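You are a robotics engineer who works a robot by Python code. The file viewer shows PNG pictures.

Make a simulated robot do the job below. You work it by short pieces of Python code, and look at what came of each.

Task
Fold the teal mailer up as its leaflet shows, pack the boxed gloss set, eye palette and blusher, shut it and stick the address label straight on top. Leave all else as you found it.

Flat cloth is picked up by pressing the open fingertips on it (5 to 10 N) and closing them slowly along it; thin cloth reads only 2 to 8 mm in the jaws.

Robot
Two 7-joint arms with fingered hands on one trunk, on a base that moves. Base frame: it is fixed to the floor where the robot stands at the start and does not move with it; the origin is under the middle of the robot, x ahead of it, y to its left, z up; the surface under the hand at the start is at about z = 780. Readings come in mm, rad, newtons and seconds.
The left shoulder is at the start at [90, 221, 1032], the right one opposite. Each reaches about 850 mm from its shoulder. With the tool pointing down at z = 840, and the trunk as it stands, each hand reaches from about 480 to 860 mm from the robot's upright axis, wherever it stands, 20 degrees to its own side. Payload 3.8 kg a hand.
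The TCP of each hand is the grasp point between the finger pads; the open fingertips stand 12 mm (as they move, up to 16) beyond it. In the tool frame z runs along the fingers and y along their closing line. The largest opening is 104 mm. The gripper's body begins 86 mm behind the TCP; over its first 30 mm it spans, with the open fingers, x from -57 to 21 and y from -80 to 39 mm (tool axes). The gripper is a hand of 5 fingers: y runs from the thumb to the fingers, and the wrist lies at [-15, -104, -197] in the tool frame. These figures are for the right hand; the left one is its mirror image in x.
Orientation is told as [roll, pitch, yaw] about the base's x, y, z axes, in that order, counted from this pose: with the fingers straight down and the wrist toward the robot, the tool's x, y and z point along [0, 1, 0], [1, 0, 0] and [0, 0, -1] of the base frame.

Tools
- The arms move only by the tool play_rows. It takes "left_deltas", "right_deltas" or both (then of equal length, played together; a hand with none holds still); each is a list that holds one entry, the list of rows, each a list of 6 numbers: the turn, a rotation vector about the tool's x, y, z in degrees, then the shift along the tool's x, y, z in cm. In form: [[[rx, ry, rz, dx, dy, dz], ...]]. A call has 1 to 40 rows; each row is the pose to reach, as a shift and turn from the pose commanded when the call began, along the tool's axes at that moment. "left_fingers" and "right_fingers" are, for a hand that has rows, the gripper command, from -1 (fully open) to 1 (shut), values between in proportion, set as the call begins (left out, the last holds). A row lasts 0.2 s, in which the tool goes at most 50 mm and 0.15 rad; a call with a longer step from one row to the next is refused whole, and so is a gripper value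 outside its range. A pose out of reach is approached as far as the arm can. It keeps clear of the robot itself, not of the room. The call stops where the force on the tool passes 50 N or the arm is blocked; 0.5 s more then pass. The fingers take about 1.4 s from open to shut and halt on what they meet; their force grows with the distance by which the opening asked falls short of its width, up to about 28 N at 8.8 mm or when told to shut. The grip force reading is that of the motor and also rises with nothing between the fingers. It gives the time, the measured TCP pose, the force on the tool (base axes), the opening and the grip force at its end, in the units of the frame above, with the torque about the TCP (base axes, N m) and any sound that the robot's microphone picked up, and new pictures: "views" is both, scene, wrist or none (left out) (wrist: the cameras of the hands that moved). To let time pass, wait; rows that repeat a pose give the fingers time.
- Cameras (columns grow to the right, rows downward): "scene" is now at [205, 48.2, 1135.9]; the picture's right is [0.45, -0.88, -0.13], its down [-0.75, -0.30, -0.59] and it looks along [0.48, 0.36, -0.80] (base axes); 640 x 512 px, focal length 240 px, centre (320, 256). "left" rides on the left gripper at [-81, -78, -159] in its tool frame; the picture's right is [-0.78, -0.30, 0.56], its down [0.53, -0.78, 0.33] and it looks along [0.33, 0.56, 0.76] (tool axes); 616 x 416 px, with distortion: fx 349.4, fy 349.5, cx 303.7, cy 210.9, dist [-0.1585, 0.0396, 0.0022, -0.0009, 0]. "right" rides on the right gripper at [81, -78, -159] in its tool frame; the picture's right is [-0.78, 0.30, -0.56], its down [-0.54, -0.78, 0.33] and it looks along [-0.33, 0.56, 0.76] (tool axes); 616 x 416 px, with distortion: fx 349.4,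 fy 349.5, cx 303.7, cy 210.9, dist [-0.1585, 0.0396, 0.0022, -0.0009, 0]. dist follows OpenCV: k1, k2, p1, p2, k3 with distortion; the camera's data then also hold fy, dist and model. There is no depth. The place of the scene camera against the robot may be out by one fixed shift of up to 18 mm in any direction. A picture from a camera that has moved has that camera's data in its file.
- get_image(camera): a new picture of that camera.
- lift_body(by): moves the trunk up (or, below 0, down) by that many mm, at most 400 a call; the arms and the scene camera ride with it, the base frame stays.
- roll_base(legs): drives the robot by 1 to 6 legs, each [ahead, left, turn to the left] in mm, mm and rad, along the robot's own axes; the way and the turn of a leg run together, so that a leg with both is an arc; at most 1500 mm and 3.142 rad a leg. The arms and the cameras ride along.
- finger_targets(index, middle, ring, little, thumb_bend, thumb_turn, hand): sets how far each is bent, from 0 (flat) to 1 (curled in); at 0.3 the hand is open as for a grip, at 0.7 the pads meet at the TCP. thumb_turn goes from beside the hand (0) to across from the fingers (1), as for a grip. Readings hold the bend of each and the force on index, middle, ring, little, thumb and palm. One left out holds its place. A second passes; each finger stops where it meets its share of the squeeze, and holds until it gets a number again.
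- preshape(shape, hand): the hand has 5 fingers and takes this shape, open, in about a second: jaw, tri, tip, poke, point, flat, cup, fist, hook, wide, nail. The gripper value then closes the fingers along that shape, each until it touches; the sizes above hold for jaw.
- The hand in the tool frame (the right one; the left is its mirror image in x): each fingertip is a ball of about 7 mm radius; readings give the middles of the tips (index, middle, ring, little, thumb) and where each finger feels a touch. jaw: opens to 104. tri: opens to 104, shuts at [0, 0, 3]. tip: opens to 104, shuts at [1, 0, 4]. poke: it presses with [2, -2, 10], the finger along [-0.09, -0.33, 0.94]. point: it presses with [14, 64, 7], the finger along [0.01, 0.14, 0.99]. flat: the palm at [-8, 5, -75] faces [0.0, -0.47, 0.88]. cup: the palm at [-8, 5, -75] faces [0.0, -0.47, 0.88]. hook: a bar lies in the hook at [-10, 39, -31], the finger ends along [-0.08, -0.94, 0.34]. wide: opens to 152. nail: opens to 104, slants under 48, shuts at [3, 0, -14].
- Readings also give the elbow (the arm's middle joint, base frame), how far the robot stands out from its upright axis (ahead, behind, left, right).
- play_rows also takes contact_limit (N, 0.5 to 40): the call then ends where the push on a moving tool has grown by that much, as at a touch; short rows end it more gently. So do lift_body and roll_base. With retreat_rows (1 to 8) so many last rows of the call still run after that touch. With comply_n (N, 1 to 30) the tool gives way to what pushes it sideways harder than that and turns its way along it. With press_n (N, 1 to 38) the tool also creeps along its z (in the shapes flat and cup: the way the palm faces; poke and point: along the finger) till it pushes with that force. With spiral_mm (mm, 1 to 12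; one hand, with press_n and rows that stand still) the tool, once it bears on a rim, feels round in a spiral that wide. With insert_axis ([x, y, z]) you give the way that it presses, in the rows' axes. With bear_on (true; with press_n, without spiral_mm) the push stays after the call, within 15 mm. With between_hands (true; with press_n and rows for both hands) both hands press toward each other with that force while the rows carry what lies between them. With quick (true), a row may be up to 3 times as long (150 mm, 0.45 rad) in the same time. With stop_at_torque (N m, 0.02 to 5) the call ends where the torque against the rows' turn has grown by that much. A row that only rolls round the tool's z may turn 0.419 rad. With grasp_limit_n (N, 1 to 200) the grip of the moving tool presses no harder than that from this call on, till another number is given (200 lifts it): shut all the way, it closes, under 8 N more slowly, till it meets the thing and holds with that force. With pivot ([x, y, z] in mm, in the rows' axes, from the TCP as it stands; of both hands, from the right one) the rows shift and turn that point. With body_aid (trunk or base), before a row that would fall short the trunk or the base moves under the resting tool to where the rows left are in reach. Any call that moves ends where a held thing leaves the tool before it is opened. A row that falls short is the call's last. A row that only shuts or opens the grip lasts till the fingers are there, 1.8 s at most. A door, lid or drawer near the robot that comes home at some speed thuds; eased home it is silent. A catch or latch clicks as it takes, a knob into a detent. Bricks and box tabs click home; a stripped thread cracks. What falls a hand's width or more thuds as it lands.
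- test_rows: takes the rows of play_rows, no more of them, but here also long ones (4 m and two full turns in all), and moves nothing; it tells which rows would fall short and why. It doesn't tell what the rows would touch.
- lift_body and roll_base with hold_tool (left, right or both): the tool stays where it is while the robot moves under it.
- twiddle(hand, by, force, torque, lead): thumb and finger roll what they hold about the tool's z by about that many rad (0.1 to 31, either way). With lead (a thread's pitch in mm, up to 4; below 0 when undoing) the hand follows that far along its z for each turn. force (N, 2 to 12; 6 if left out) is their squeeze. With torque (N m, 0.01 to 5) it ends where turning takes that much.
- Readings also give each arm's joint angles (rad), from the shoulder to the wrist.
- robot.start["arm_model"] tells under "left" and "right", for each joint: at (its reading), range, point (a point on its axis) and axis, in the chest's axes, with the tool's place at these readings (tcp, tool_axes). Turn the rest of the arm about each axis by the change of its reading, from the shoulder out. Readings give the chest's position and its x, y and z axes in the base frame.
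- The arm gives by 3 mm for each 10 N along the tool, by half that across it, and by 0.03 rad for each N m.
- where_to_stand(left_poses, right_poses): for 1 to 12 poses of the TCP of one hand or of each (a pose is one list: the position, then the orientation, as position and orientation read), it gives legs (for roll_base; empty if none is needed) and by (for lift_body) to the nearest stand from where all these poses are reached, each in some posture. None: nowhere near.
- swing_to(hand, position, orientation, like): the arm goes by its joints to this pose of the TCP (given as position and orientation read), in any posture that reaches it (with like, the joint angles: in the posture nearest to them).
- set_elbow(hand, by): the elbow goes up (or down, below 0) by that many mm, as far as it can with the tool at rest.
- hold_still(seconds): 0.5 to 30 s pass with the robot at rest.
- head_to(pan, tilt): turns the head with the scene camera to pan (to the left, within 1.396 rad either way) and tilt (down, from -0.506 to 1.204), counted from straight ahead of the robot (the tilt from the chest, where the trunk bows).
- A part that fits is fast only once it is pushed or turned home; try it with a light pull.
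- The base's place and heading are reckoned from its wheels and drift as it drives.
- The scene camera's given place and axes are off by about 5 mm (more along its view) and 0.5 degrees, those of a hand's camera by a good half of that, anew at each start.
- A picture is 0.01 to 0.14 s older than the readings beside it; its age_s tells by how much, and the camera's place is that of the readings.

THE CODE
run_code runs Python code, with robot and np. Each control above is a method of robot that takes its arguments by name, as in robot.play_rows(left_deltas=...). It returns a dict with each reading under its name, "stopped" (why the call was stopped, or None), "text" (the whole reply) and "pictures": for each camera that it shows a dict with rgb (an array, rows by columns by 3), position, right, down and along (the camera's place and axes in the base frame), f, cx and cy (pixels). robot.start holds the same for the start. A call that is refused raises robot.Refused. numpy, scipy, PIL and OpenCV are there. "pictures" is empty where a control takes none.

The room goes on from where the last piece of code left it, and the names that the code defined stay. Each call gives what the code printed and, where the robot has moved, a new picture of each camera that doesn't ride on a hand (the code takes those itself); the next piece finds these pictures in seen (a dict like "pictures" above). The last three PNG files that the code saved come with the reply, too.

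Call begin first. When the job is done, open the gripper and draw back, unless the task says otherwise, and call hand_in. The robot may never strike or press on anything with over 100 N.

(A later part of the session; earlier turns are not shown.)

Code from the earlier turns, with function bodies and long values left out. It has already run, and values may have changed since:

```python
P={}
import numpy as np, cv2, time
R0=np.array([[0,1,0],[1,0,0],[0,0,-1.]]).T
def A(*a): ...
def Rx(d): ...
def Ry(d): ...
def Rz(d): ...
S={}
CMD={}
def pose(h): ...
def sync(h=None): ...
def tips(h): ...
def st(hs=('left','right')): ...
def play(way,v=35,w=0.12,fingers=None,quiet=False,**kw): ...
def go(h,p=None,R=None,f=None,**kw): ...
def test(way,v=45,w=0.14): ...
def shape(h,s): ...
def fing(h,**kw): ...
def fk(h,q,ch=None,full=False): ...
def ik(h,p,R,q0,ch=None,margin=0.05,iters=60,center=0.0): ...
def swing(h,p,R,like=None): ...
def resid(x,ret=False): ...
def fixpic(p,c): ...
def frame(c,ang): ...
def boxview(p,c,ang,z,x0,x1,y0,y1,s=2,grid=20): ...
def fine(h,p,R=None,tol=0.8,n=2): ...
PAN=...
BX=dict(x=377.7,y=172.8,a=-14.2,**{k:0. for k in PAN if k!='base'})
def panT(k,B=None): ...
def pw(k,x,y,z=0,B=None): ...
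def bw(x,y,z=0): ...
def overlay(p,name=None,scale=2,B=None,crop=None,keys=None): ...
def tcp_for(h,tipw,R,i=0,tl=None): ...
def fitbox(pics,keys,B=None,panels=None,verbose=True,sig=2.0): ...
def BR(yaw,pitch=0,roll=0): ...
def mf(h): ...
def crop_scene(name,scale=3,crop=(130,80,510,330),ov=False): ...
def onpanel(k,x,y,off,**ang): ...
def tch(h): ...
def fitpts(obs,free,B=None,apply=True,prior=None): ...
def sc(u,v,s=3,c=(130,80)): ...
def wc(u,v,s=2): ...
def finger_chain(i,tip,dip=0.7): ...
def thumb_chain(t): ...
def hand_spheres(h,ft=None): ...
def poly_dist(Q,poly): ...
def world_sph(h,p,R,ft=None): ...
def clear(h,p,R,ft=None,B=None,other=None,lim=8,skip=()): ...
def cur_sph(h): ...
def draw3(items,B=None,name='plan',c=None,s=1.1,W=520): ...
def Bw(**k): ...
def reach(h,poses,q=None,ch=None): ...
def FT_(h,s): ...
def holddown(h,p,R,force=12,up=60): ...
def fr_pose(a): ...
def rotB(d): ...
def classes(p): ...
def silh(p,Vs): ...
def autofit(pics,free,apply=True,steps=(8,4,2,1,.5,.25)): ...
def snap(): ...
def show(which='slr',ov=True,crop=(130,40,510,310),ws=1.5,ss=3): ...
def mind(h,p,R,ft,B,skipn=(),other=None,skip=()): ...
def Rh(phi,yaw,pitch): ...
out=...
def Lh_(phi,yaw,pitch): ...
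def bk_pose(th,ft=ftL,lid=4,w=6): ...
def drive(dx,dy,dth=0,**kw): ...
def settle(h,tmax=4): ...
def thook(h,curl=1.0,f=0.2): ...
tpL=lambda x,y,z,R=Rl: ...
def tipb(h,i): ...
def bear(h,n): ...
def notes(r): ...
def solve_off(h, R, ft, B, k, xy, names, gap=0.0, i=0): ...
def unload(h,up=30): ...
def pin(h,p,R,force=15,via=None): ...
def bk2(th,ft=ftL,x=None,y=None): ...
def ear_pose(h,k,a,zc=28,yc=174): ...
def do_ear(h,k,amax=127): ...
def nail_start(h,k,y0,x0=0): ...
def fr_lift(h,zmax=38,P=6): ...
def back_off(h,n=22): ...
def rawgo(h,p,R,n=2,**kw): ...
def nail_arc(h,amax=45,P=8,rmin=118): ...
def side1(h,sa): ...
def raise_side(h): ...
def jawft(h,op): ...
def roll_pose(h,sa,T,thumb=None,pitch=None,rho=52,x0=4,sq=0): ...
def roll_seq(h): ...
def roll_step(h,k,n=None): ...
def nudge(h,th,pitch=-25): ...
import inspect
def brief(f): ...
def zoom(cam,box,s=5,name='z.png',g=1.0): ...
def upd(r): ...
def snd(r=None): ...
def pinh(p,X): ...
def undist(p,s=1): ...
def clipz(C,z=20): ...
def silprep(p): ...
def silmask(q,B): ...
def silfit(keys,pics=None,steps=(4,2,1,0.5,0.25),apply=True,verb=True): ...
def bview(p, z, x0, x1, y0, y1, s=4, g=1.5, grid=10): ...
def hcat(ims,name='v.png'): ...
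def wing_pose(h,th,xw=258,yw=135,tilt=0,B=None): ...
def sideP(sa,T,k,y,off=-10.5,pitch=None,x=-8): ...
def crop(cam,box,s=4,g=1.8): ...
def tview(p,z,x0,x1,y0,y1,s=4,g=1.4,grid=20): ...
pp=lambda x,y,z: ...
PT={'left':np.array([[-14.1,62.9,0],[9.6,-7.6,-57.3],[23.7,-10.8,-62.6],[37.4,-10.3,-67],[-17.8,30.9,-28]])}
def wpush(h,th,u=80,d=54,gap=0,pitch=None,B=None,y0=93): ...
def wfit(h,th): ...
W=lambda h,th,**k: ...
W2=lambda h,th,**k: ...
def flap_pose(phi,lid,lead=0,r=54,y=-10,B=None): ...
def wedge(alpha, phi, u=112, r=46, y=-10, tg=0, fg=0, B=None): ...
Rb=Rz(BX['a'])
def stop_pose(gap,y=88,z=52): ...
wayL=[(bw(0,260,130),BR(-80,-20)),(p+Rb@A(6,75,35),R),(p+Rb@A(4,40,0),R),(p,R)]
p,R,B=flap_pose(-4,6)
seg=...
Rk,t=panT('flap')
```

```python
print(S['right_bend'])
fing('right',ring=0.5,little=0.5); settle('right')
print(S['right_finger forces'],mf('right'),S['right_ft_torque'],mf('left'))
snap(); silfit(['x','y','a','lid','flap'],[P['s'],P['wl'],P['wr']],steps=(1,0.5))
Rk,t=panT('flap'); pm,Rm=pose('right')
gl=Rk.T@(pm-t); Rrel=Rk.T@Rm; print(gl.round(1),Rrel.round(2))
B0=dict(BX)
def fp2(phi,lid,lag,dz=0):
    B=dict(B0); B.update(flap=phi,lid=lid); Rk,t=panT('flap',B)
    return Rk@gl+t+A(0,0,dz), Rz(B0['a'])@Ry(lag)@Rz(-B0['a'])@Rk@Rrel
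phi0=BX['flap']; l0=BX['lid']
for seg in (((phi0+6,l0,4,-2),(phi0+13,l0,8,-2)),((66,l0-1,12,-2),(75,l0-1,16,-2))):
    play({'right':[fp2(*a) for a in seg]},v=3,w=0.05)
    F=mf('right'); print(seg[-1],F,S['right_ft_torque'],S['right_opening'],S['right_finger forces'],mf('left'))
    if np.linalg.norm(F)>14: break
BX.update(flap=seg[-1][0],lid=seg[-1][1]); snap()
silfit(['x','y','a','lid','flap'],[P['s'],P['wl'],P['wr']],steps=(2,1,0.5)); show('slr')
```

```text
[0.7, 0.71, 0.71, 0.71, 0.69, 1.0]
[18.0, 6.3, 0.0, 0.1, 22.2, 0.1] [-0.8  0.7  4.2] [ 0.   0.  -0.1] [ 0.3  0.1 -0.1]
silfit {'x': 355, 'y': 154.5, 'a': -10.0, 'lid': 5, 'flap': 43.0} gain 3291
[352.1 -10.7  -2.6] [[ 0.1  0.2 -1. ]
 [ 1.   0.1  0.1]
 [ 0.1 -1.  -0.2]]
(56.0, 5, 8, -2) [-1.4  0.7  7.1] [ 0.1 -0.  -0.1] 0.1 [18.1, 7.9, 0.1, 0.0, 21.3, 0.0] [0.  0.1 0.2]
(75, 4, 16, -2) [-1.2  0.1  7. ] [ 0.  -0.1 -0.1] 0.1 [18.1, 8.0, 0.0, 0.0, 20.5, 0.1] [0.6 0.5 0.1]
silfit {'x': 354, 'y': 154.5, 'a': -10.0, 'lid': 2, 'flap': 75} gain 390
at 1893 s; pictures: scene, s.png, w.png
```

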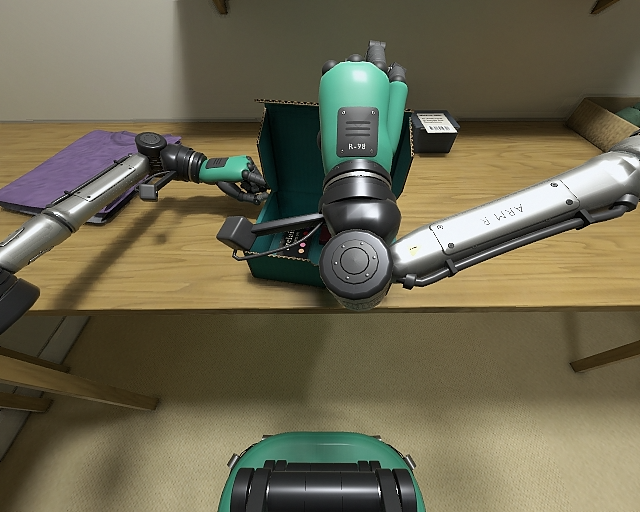

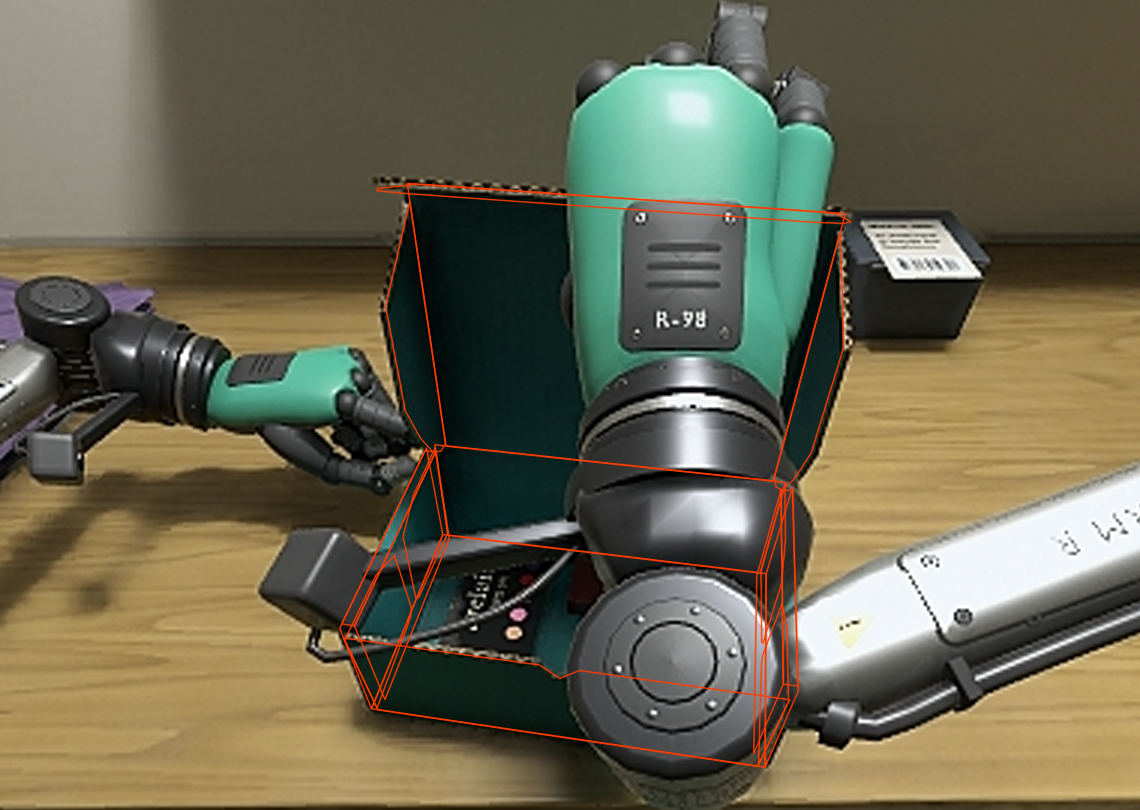

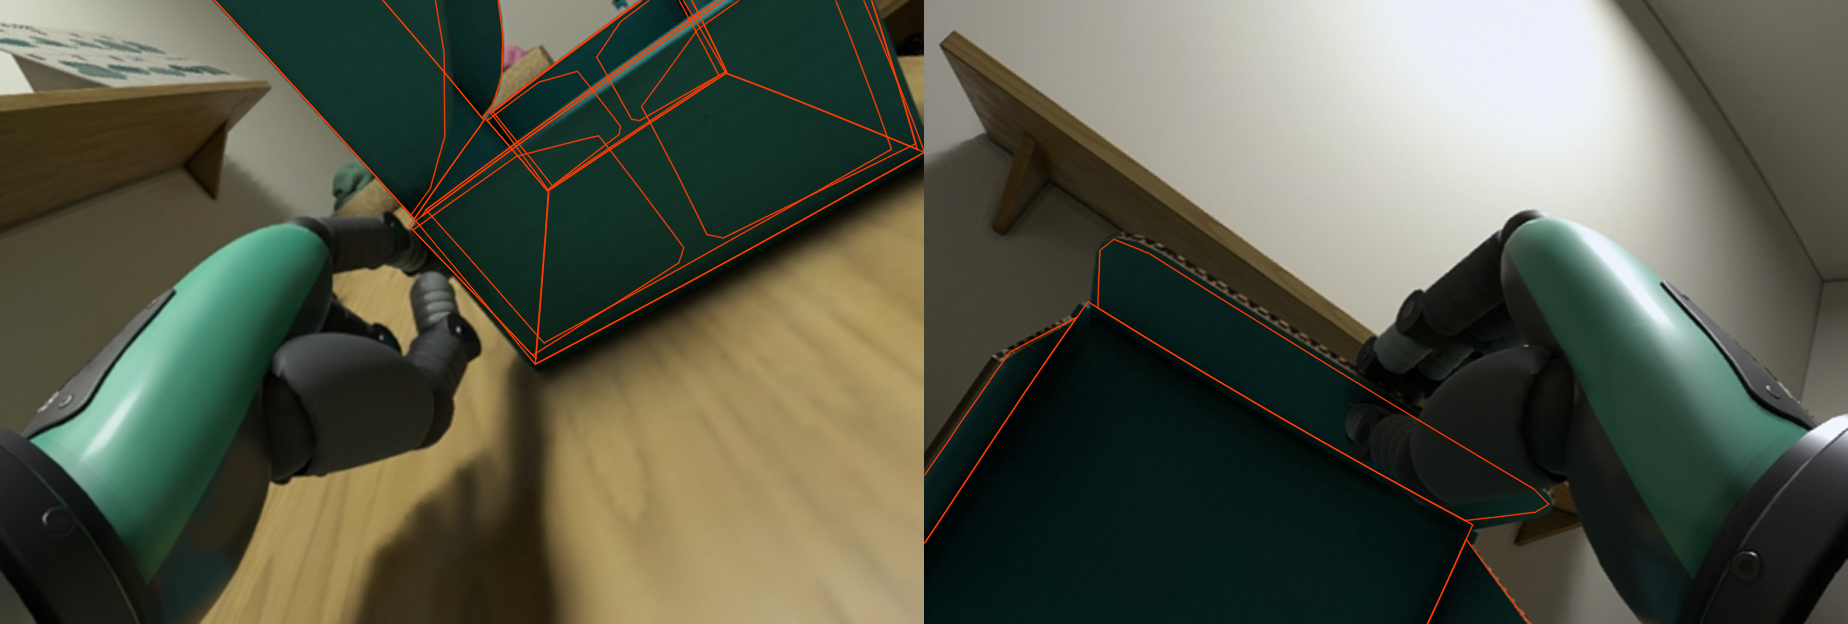

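```python
for seg in (((83,l0-1,19,-2),(90,l0-1,22,-2)),((95,l0-1,24,-2),(100,l0-1,26,-2))):
    play({'right':[fp2(*a) for a in seg]},v=3,w=0.05)
    F=mf('right'); print(seg[-1],F,S['right_ft_torque'],S['right_finger forces'],mf('left'))
    if np.linalg.norm(F)>14: break
BX.update(flap=seg[-1][0],lid=2); snap()
silfit(['lid','flap'],[P['s'],P['wl'],P['wr']],steps=(2,1,0.5)); show('slr'); st(['right'])
for a in ((92,l0-1,21,0),(84,l0-1,17,0),(77,l0-1,13,0),(71,l0,11,0),(66,l0,11,0)):
    play({'right':[fp2(*a)]},v=3,w=0.05)
    F=mf('right'); print(a,F)
    if F[2]<0.4: break
```

```text
(90, 4, 22, -2) [-1.  -1.   5.7] [ 0.1 -0.1 -0.1] [18.3, 8.2, 0.0, 0.0, 20.6, 0.0] [ 0.6  0.  -0.5]
(100, 4, 26, -2) [-1.3 -1.5  5.9] [ 0.1 -0.1 -0. ] [18.3, 8.4, 0.0, 0.0, 21.0, 0.0] [ 1.  -0.3  0.2]
silfit {'lid': 2.0, 'flap': 99.5} gain 82
R p [ 384.9  139.8 1001.5] rpy [-38.7 -86.4  35. ] F [-0.7 -2.3  5.1] op 0.1 ff [18.3, 8.4, 0.1, 0.1, 21.1, 0.0] q [1.82, 0.49, -1.96, 2.22, -0.82, -1.93, 1.65] elb [ 216.3 -174.4 1013.4]
(92, 4, 21, 0) [-0.5 -0.   2.7]
(84, 4, 17, 0) [-0.2  0.1  2. ]
(77, 4, 13, 0) [0.  1.2 1.6]
(71, 5, 11, 0) [-0.1  0.1  0.3]
at 1904 s; pictures: scene, s.png, w.png
```

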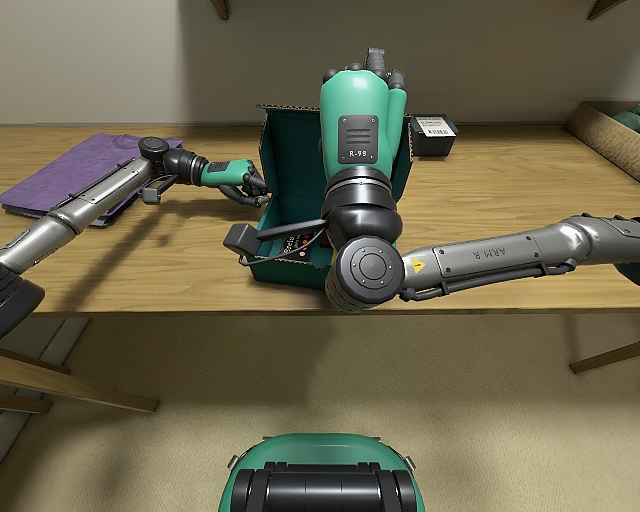

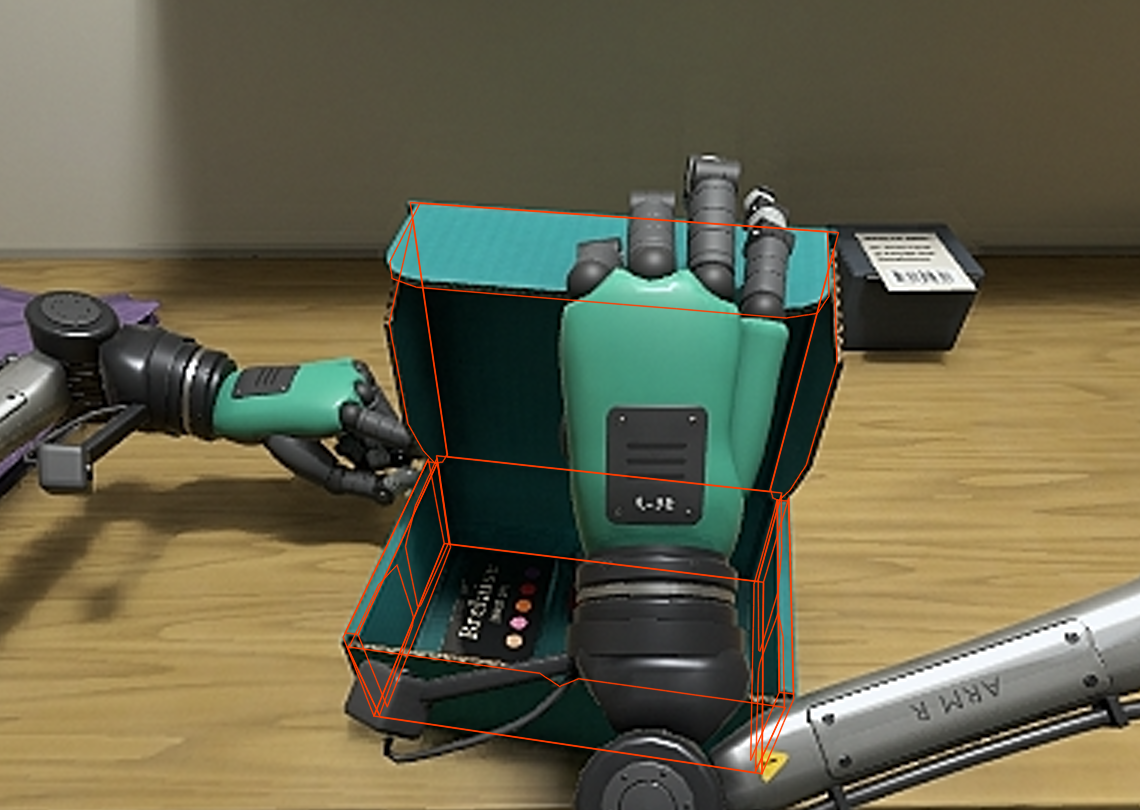

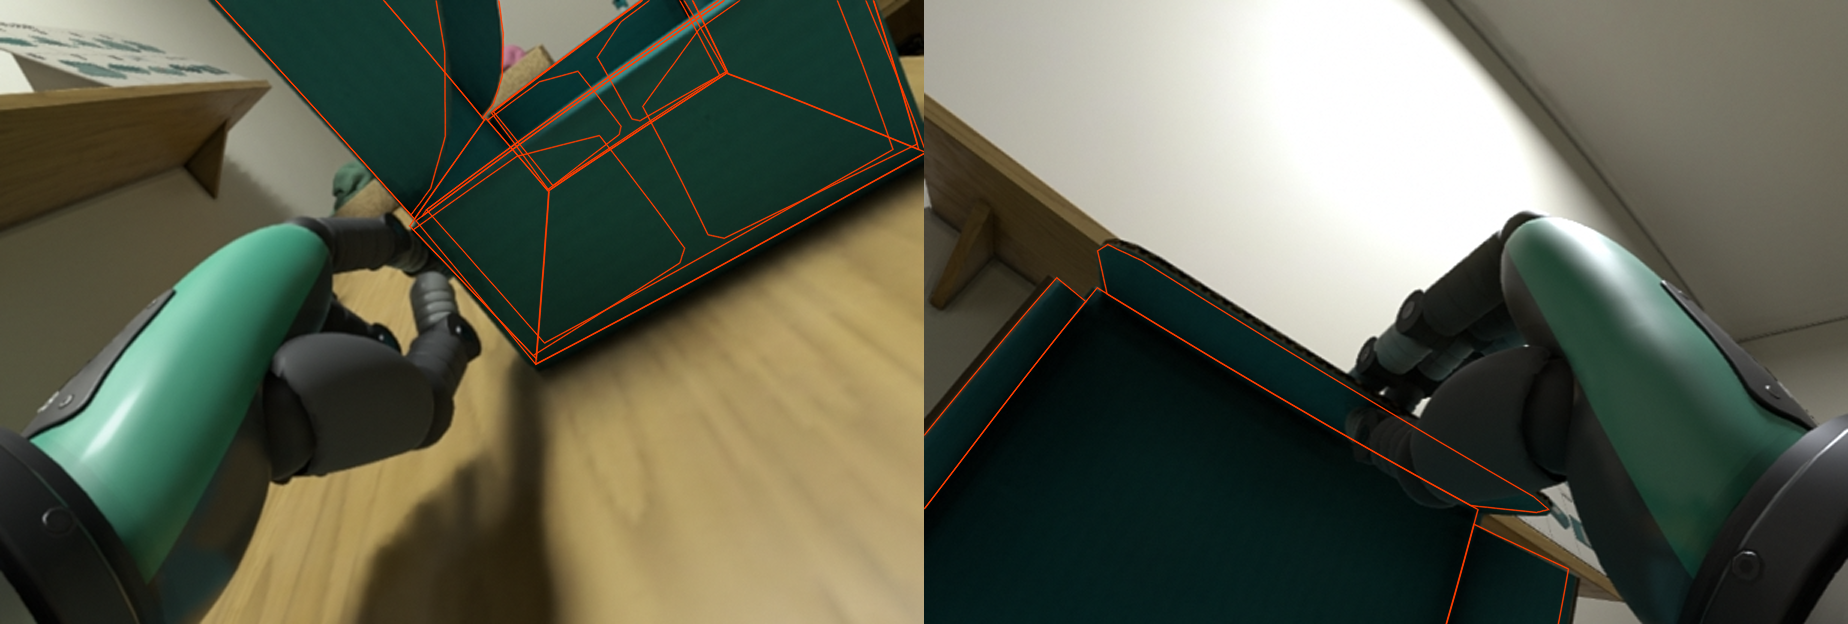

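```python
go('right',f=1-50/52); settle('right'); print(S['right_finger forces'])
p,R=CMD['right']
go('right',p-45*R[:,2],R,v=12)
p,R=CMD['right']
play({'right':[(p+A(0,-20,55),BR(0,-45)),(A(340,60,1100),BR(5,-10))]},v=25,w=0.1)
BX.update(flap=70,lid=4); snap()
silfit(['x','y','a','lid','flap'],[P['s'],P['wl'],P['wr']],steps=(2,1,0.5))
silfit(['x','y','a'],[P['s']],steps=(1,0.5),apply=False)
show('slr'); print(mf('left'),tipb('left',0))
```

```text
[0.0, 0.0, 0.0, 0.1, 0.0, 0.0]
  >> right hand out of reach, approached as far as the arm can: row 9 (row 9: joint 2, 6 at its end (1 is at the shoulder); short by 9.0 mm and 0.087 rad)
  !! right off by 42.3 mm 0.439 rad
silfit {'x': 355, 'y': 153.5, 'a': -9.2, 'lid': 4, 'flap': 70} gain 366
silfit {'x': 356, 'y': 153.0, 'a': -9.2} gain 156
[0.1 0.1 0.3] [90.  92.5 49.8]
at 1912 s; pictures: scene, s.png, w.png
```

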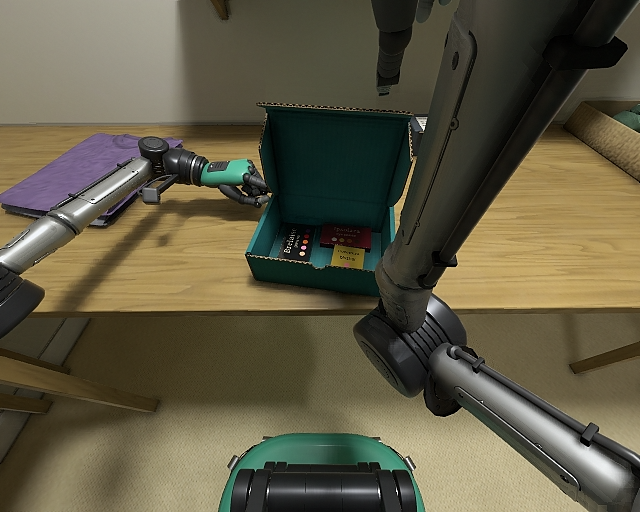

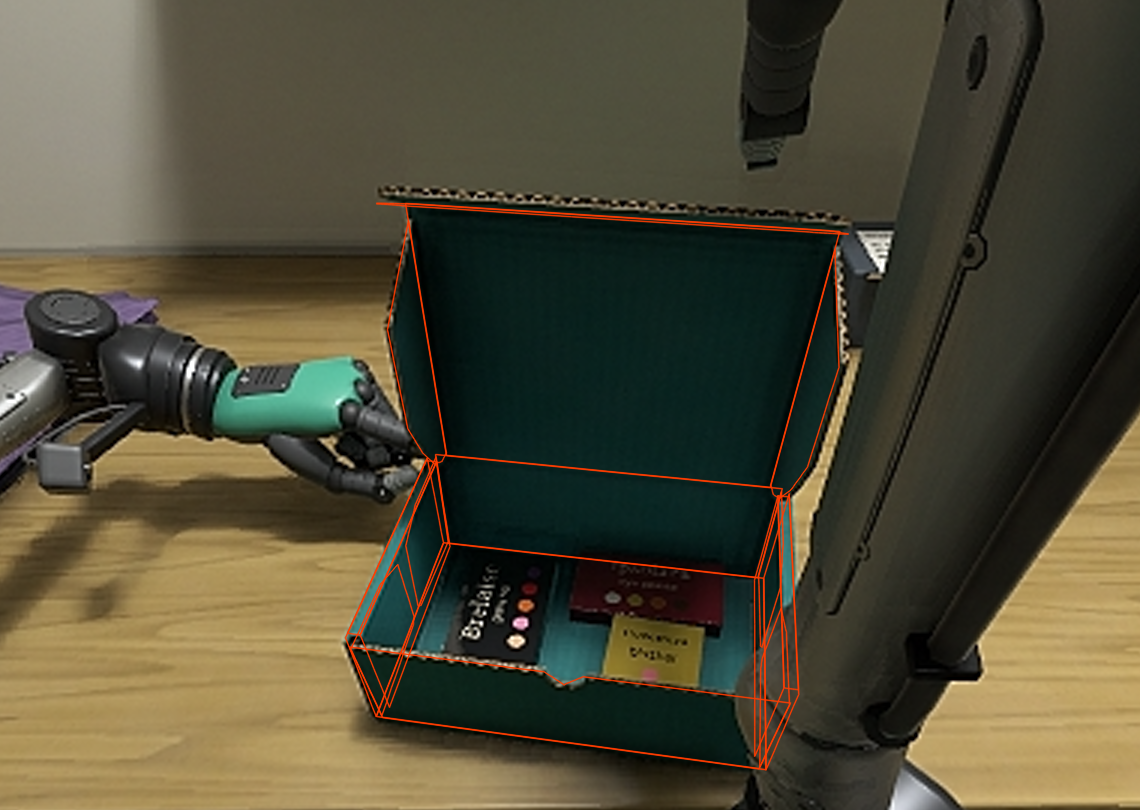

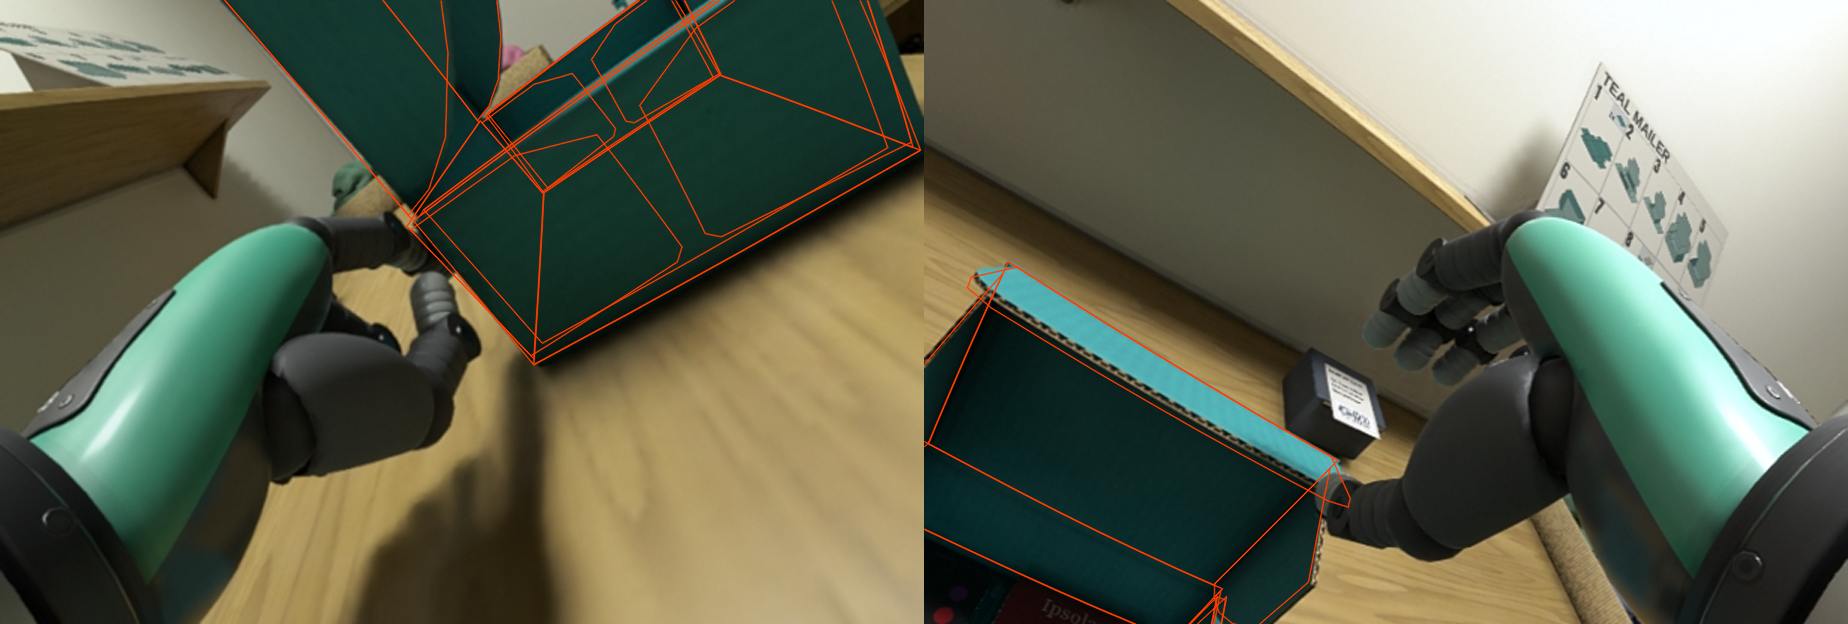

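```python
st(); print(S['right_elbow'],S['chest position'])
am=robot.start['arm_model']['right']
print([j['range'] for j in am['joints']] if 'joints' in am else am)
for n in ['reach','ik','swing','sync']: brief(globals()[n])
```

```text
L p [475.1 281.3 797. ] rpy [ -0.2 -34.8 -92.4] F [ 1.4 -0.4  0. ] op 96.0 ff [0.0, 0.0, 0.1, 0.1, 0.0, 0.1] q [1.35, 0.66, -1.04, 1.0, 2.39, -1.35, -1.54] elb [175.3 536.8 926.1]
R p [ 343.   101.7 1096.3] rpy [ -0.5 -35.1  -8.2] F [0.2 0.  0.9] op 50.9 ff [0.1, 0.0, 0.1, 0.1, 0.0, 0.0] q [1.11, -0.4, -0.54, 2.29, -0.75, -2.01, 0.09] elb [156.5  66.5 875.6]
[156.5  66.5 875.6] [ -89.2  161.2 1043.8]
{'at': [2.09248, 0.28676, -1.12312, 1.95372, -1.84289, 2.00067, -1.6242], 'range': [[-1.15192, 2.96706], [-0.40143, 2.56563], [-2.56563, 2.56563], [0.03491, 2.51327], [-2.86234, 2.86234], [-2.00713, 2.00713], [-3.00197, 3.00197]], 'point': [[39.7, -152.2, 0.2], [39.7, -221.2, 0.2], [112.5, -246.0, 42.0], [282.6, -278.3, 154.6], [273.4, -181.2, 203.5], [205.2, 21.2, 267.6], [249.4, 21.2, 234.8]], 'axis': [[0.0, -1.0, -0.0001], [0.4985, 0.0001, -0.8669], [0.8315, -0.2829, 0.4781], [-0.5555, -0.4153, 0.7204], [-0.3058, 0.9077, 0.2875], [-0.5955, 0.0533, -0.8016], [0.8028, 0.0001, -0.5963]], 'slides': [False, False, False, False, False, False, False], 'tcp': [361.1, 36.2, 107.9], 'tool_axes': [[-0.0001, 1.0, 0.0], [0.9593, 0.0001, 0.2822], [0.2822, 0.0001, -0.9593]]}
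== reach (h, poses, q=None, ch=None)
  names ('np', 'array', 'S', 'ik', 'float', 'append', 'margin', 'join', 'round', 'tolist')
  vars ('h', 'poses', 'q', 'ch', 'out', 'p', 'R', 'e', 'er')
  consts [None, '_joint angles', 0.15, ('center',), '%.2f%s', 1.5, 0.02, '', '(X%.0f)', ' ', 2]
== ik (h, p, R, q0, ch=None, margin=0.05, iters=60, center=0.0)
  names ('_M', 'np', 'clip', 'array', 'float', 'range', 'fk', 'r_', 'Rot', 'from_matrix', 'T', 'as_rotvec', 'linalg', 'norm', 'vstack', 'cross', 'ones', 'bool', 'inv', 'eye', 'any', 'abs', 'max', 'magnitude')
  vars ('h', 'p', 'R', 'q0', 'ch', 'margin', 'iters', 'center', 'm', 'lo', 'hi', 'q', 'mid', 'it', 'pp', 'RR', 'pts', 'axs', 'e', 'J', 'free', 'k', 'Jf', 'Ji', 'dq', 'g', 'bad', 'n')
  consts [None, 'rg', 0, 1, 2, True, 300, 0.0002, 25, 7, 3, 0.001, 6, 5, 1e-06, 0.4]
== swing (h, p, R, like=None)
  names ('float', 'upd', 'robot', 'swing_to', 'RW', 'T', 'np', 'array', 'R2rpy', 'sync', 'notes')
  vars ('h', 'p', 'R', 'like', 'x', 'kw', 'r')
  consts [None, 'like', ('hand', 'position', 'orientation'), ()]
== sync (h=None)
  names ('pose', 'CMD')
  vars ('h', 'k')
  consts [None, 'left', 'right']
at 1912 s; pictures: none, as the robot has not moved
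```

```python
for i in range(6):
    r=robot.set_elbow(hand='right',by=25 if i<2 else 45); upd(r); sync('right')
    e=S['right_elbow']; c=bw(-80,-119,76)
    print(r['stopped'],e,'to corner',round(np.linalg.norm(e-c)),np.round(S['right_joint angles'],2),pose('right')[0])
    if np.linalg.norm(e-c)<85 or r['stopped']: break
```

```text
None [156.5  66.5 875.6] to corner 103 [ 1.1 -0.4 -0.5  2.3 -0.8 -2.   0.1] [ 342.9  101.8 1096.4]
None [156.5  66.5 875.6] to corner 103 [ 1.1 -0.4 -0.5  2.3 -0.8 -2.   0.1] [ 342.9  101.8 1096.4]
None [156.5  66.5 875.6] to corner 103 [ 1.1 -0.4 -0.5  2.3 -0.8 -2.   0.1] [ 342.9  101.8 1096.4]
None [156.5  66.5 875.6] to corner 103 [ 1.1 -0.4 -0.5  2.3 -0.8 -2.   0.1] [ 342.9  101.8 1096.4]
None [156.5  66.5 875.6] to corner 103 [ 1.1 -0.4 -0.5  2.3 -0.8 -2.   0.1] [ 342.9  101.8 1096.4]
None [156.5  66.5 875.6] to corner 103 [ 1.1 -0.4 -0.5  2.3 -0.8 -2.   0.1] [ 342.9  101.8 1096.4]
at 1915 s; pictures: scene
```

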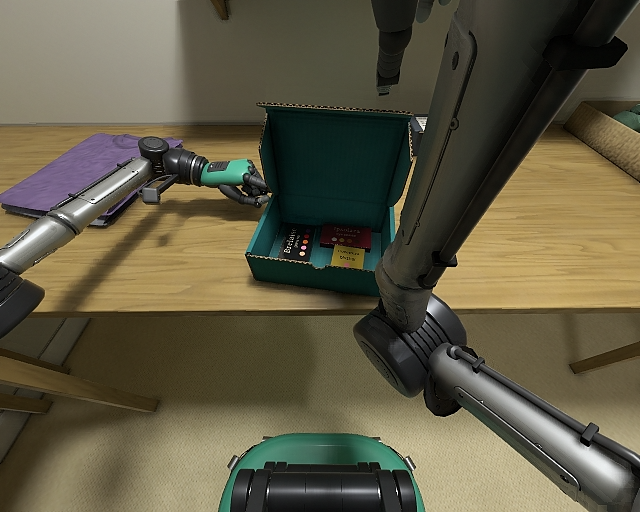

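```python
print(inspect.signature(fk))
q0=np.array(S['right_joint angles'])
out=fk('right',q0); print(out[0], out[2][3])
def boxdist(X):
    d=1e9
    for k in PAN:
        Rk,t=panT(k); L=Rk.T@(X-t); d=min(d,np.hypot(poly_dist(L[None,:2],np.array(PAN[k][3],float))[0],L[2]))
    return d
for tgt,R in ((A(340,-120,1110),Rz(0)@Ry(-10)@R0),(A(340,-60,1120),Rz(0)@Ry(-20)@R0),(A(330,-200,1080),Rz(0)@Ry(-20)@R0)):
    res=ik('right',tgt,R,np.array([2.0,0.7,-1.3,1.9,1.2,-1.6,0.9]),center=0.15)
    q1=np.array(res[0]); print('target',tgt,q1.round(2),res[1:])
    for s in np.linspace(0,1,11):
        q=q0+(q1-q0)*s; pp,RR,pts,ax=fk('right',q)
        el=pts[3]; wr=pts[5]
        seg=[el+(wr-el)*u for u in np.linspace(0,1,6)]
        print('  %.1f'%s,'tcp',pp.round(0),'elbow',el.round(0),'arm-box',round(min(boxdist(x) for x in seg)),clear('right',pp,RR,ft=jawft('right',50),lim=45))
```

```text
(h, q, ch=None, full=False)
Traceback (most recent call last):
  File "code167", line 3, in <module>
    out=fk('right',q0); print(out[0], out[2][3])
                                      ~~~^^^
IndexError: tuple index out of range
at 1915 s; pictures: none, as the robot has not moved
```

```python
out=fk('right',q0,full=True); print(out[0], np.round(out[2],0))
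def boxdist(X):
    d=1e9
    for k in PAN:
        Rk,t=panT(k); L=Rk.T@(X-t); d=min(d,np.hypot(poly_dist(L[None,:2],np.array(PAN[k][3],float))[0],L[2]))
    return d
for tgt,R in ((A(340,-120,1110),Rz(0)@Ry(-10)@R0),(A(340,-60,1120),Rz(0)@Ry(-20)@R0),(A(330,-200,1080),Rz(0)@Ry(-20)@R0)):
    res=ik('right',tgt,R,np.array([2.0,0.7,-1.3,1.9,1.2,-1.6,0.9]),center=0.15)
    q1=np.array(res[0]); print('target',tgt,q1.round(2),res[1:])
    for s in np.linspace(0,1,11):
        q=q0+(q1-q0)*s; pp,RR,pts,ax=fk('right',q,full=True)
        el=pts[3]; wr=pts[5]
        seg=[el+(wr-el)*u for u in np.linspace(0,1,6)]
        print('  %.1f'%s,'tcp',pp.round(0),'elbow',el.round(0),'arm-box',round(min(boxdist(x) for x in seg)),clear('right',pp,RR,ft=jawft('right',50),lim=45))
```

```text
[ 342.7  101.6 1095.6] [[ -53.    9. 1033.]
 [ -53.  -60. 1033.]
 [   6.  -27.  978.]
 [ 158.   65.  872.]
 [ 170.   94.  977.]
 [ 144.  117. 1197.]
 [ 196.  109. 1180.]]
target [ 340. -120. 1110.] [ 2.2  1.3 -1.1  2.1  1.5 -1.6  0.7] (np.float64(6.833360811181307e-05), 2.771588802656662e-07)
  0.0 tcp [ 343.  102. 1096.] elbow [158.  65. 872.] arm-box 99 
  0.1 tcp [ 357.  118. 1115.] elbow [187.  20. 884.] arm-box 82 
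  0.2 tcp [ 371.  128. 1123.] elbow [209. -27. 905.] arm-box 104 
  0.3 tcp [ 385.  127. 1123.] elbow [222. -75. 931.] arm-box 150 
  0.4 tcp [ 398.  113. 1117.] elbow [ 224. -123.  962.] arm-box 177 
  0.5 tcp [ 408.   85. 1110.] elbow [ 216. -169.  993.] arm-box 190 
  0.6 tcp [ 413.   46. 1104.] elbow [ 198. -212. 1023.] arm-box 214 
  0.7 tcp [ 409.    2. 1101.] elbow [ 169. -251. 1049.] arm-box 238 
  0.8 tcp [ 395.  -44. 1101.] elbow [ 132. -285. 1068.] arm-box 270 
  0.9 tcp [ 371.  -86. 1104.] elbow [  89. -313. 1078.] arm-box 309 
  1.0 tcp [ 340. -120. 1110.] elbow [  42. -334. 1079.] arm-box 357 
target [ 340.  -60. 1120.] [ 2.2  1.2 -1.1  2.2  1.3 -1.6  0.9] (np.float64(6.399603462746805e-05), 2.508156939830761e-07)
  0.0 tcp [ 343.  102. 1096.] elbow [158.  65. 872.] arm-box 99 
  0.1 tcp [ 353.  119. 1121.] elbow [187.  22. 885.] arm-box 81 
  0.2 tcp [ 361.  132. 1137.] elbow [209. -23. 906.] arm-box 101 
  0.3 tcp [ 369.  137. 1142.] elbow [223. -68. 933.] arm-box 145 
  0.4 tcp [ 377.  132. 1141.] elbow [ 227. -114.  964.] arm-box 182 
  0.5 tcp [ 385.  114. 1136.] elbow [ 221. -158.  996.] arm-box 202 
  0.6 tcp [ 390.   87. 1129.] elbow [ 205. -200. 1026.] arm-box 222 
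  0.7 tcp [ 389.   51. 1124.] elbow [ 179. -239. 1053.] arm-box 246 
  0.8 tcp [ 380.   11. 1120.] elbow [ 145. -273. 1073.] arm-box 272 
  0.9 tcp [ 364.  -27. 1119.] elbow [ 105. -302. 1085.] arm-box 298 
  1.0 tcp [ 340.  -60. 1120.] elbow [  61. -325. 1088.] arm-box 331 
target [ 330. -200. 1080.] [ 1.9  1.7 -0.9  2.2  1.5 -1.3  0.6] (np.float64(4.41250949927092e-05), 1.4979428127910412e-07)
  0.0 tcp [ 343.  102. 1096.] elbow [158.  65. 872.] arm-box 99 
  0.1 tcp [ 366.  104. 1111.] elbow [186.   8. 877.] arm-box 87 
  0.2 tcp [ 387.  102. 1116.] elbow [203. -53. 891.] arm-box 122 
  0.3 tcp [ 406.   89. 1113.] elbow [ 209. -113.  913.] arm-box 171 
  0.4 tcp [ 422.   65. 1105.] elbow [ 202. -172.  941.] arm-box 184 
  0.5 tcp [ 431.   28. 1093.] elbow [ 181. -225.  971.] arm-box 195 
  0.6 tcp [ 431.  -19. 1083.] elbow [ 148. -272.  999.] arm-box 210 
  0.7 tcp [ 421.  -70. 1075.] elbow [ 102. -309. 1024.] arm-box 237 
  0.8 tcp [ 399. -120. 1072.] elbow [  48. -336. 1041.] arm-box 280 
  0.9 tcp [ 367. -165. 1073.] elbow [ -12. -350. 1050.] arm-box 332 
  1.0 tcp [ 330. -200. 1080.] elbow [ -75. -353. 1049.] arm-box 390
at 1915 s; pictures: none, as the robot has not moved
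```

```python
tgt,R=A(330,-210,1090),Rz(0)@Ry(-20)@R0
q1=np.array(ik('right',tgt,R,np.array([1.9,1.7,-0.9,2.2,1.5,-1.3,0.6]),center=0.0)[0]); print(q1.round(2))
swing('right',tgt,R,like=list(map(float,q1)))
st(); snap()
silfit(['x','y','a'],[P['s']],steps=(1,0.5))
BX['flap']=66; autofit([P['s'],P['wr']],['lid','flap'],steps=(2,1,0.5))
show('slr')
```

```text
[ 1.9  1.7 -0.9  2.2  1.5 -1.3  0.5]
L p [475.2 281.3 797. ] rpy [ -0.2 -34.8 -92.4] F [ 0.4 -0.5  0.2] op 96.0 ff [0.0, 0.0, 0.0, 0.1, 0.1, 0.0] q [1.36, 0.66, -1.03, 1.02, 2.39, -1.35, -1.53] elb [177.  539.1 924.6]
R p [ 329.7 -209.6 1090.2] rpy [  0.2 -20.3   0.1] F [ 0.3  0.4 -0.1] op 50.9 ff [0.0, 0.0, 0.1, 0.0, 0.0, 0.0] q [1.75, 1.73, -0.75, 2.17, 1.54, -1.25, 0.51] elb [ -76.5 -354.6 1054.7]
silfit {'x': 357, 'y': 153.0, 'a': -9.0} gain 260
fit {'lid': 6.0, 'flap': 66.0} gain 547
at 1919 s; pictures: scene, s.png, w.png
```

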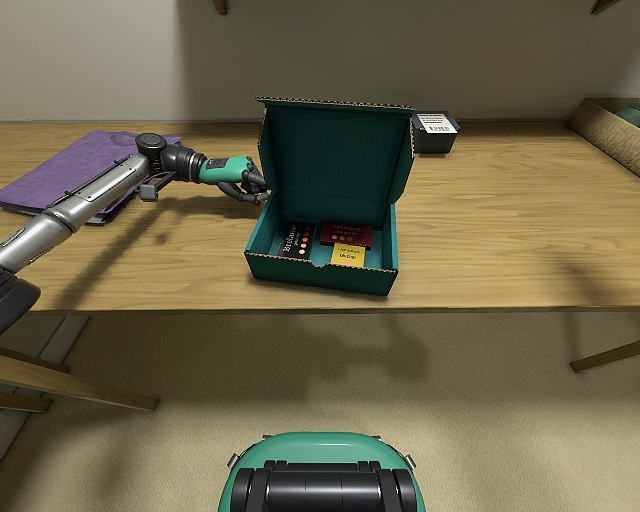

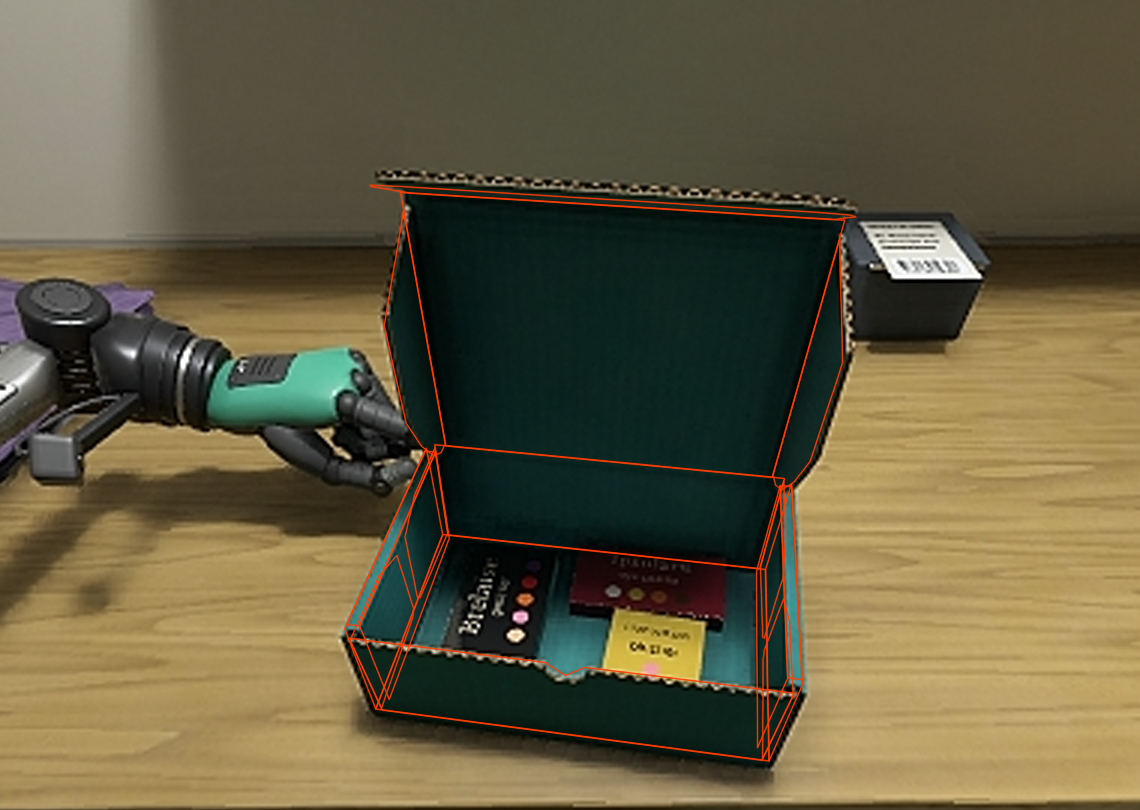

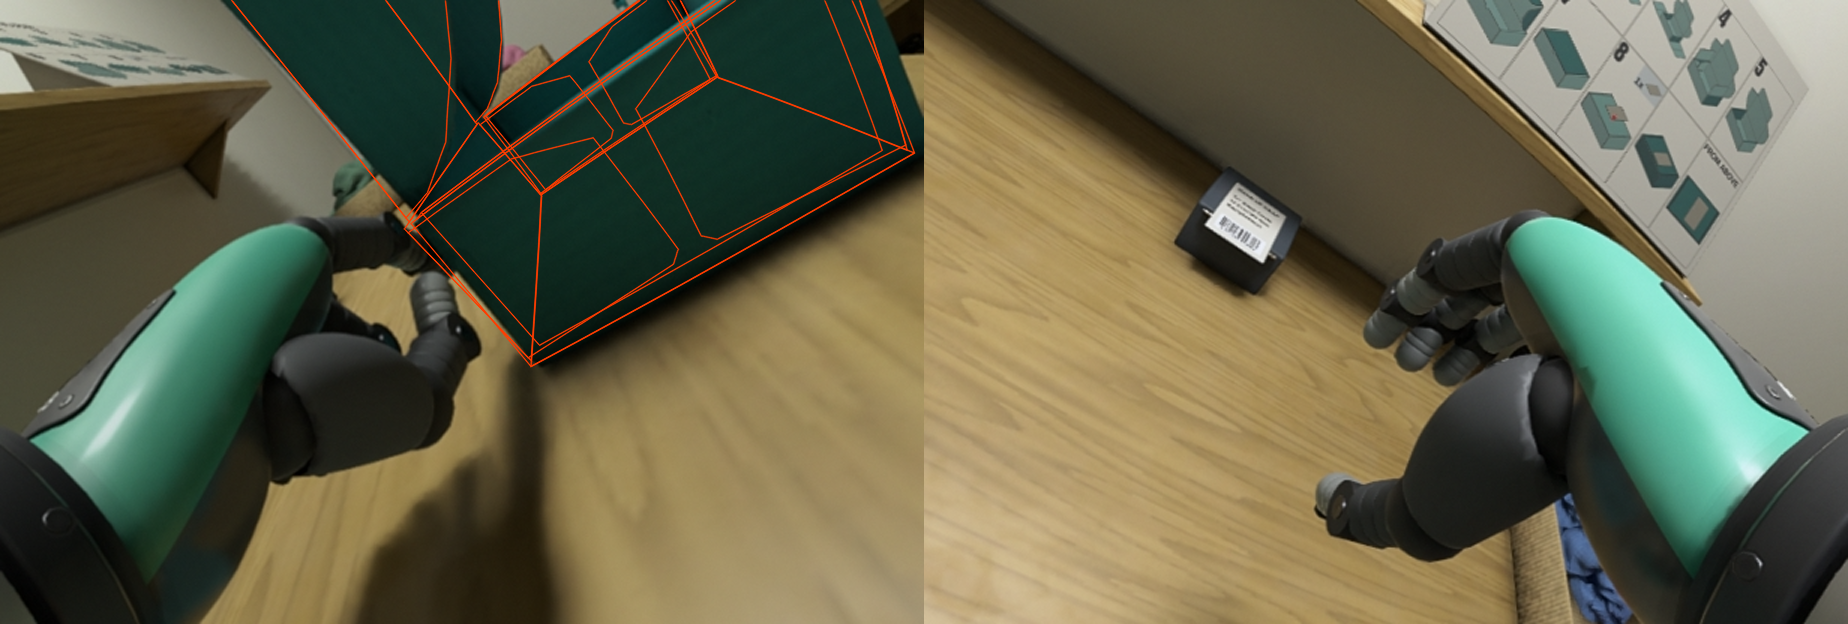

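```python
shape('right','point'); settle('right')
R=BR(50,-10); tp=lambda x,y,z: tcp_for('right',bw(x,y,z),R,tl=PT['right'][0])
print(clear('right',tp(-100,-92,35),R,ft=PT['right'],lim=30))
way=[(A(260,-150,960),BR(30,-15)),(tp(-110,-100,110),R),(tp(-100,-92,35),R)]
print(test({'right':way+[(tp(-62,-92,35),R)]}).split('\n')[0])
```

```text
idx3/front:11 idx2/front:12 idx1/front:16 idx1/feR:18 idx2/feR:18 idx3/feR:20 idx2/iR:23 idx3/iR:23 idx2/sR:24
right hand would fall short: row 2, 3, 4 (row 2: joint 4 at its end (1 is at the shoulder); short by 191.0 mm and 0.332 rad; the last pose is in reach with the trunk moved by 50.0 mm; with body_aid the robot looks for a place from which the rows are in reach)
at 1922 s; pictures: scene
```

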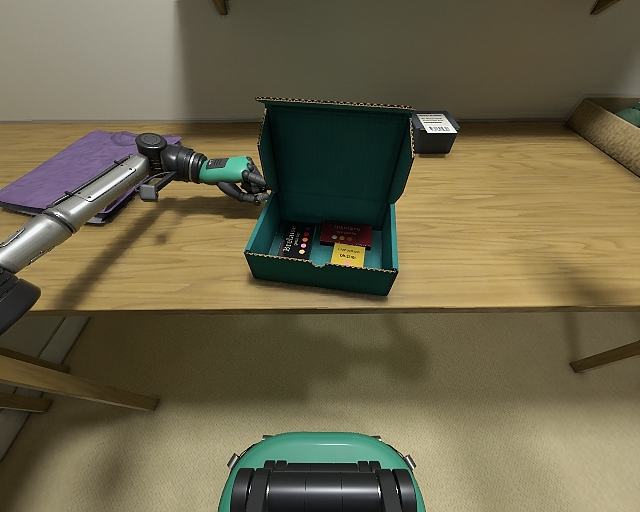

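```python
shape('right','jaw'); go('right',f=1-40/52); settle('right')
R=BR(88,2)
for z in (130,90,52): print(clear('right',bw(-50,-113.5,z),R,ft=jawft('right',40),lim=25))
way=[(A(320,-150,1000),BR(45,-5)),(bw(-50,-150,140),R),(bw(-50,-113.5,125),R)]
t=test({'right':way+[(bw(-50,-113.5,52),R)]}).split('\n')[0]; print(t)
if t.startswith('every'):
    play({'right':way},v=30); fine('right',bw(-50,-113.5,115),R)
    snap(); hcat([bview(P['wr'],77,-100,100,-145,-85,4)])
```

```text
palm/wR:22 lit1/wR:22 lit3/wR:23 palm/flap:25
palm/wR:7 mid3/iR:15 mid3/tR:16 idx3/iR:16 lit1/wR:16 idx3/tR:17 ring3/iR:17 ring3/tR:18 th3/sR:18
palm/wR:8 mid3/iR:13 ring3/iR:13 idx3/iR:14 lit3/iR:14 th3/sR:15 th2/sR:16 lit1/wR:17 th2/tR:18
every row is in reach
at 1930 s; pictures: scene, v.png
```

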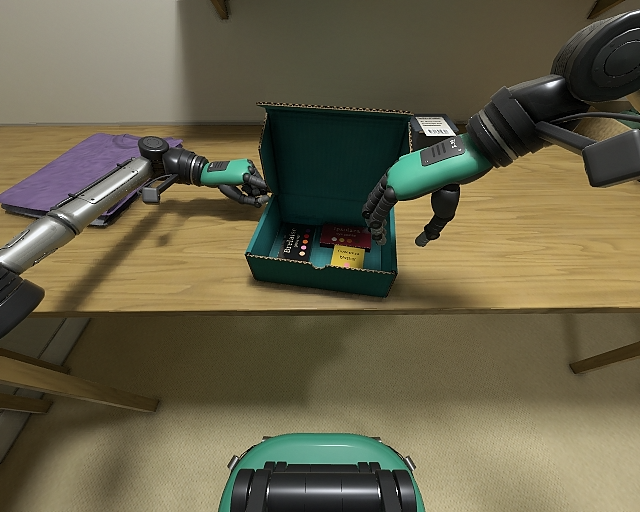

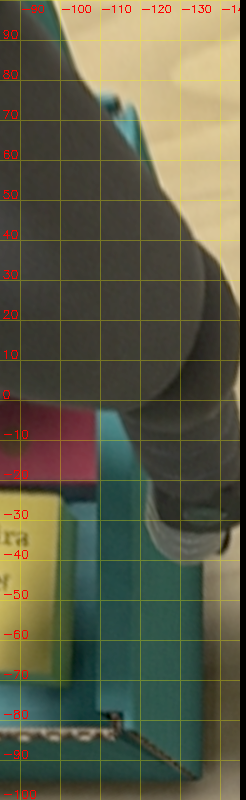

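```python
go('right',bw(-54,-113.5,55),R,v=12); fine('right',bw(-54,-113.5,55),R); print(mf('right'),S['right_finger forces'])
go('right',f=1,grasp_limit_n=8); settle('right'); print(S['right_opening'],S['right_finger forces'],mf('right'))
piv=bw(84,92,0); p,R=CMD['right']
play({'right':[(piv+Rz(d)@(p-piv),Rz(d)@R) for d in (2,4,6,8)]},v=3,w=0.04)
print(mf('right'),mf('left'))
go('right',f=1-40/52); settle('right')
c=piv+Rz(8)@(bw(0,0,0)-piv); BX.update(x=c[0],y=c[1],a=BX['a']+8); Rb=Rz(BX['a'])
p,R=CMD['right']
play({'right':[(p+Rb@A(-3,0,40),R),(p+Rb@A(-6,-10,75),R),(p+Rb@A(-10,-70,110),R)]},v=20)
go('right',grasp_limit_n=200)
snap(); silfit(['x','y','a'],[P['s']],steps=(2,1,0.5))
autofit([P['s'],P['wr']],['lid','flap'],steps=(2,1,0.5))
show('slr'); print(tipb('left',0),mf('left'))
```

```text
[0.  0.  0.1] [0.1, 0.0, 0.0, 0.1, 0.0, 0.0]
7.9 [3.3, 0.7, 1.7, 2.1, 7.1, 0.0] [-0.2  0.5  0. ]
[-1.2 -0.1  0.5] [ 0.2  0.1 -0. ]
silfit {'x': np.float64(370.8), 'y': np.float64(136.7), 'a': -1.2} gain 2815
fit {'lid': 7.0, 'flap': 63.5} gain 187
[86.7 95.5 49.3] [ 0.3 -0.2 -0.1]
at 1946 s; pictures: scene, s.png, w.png
```

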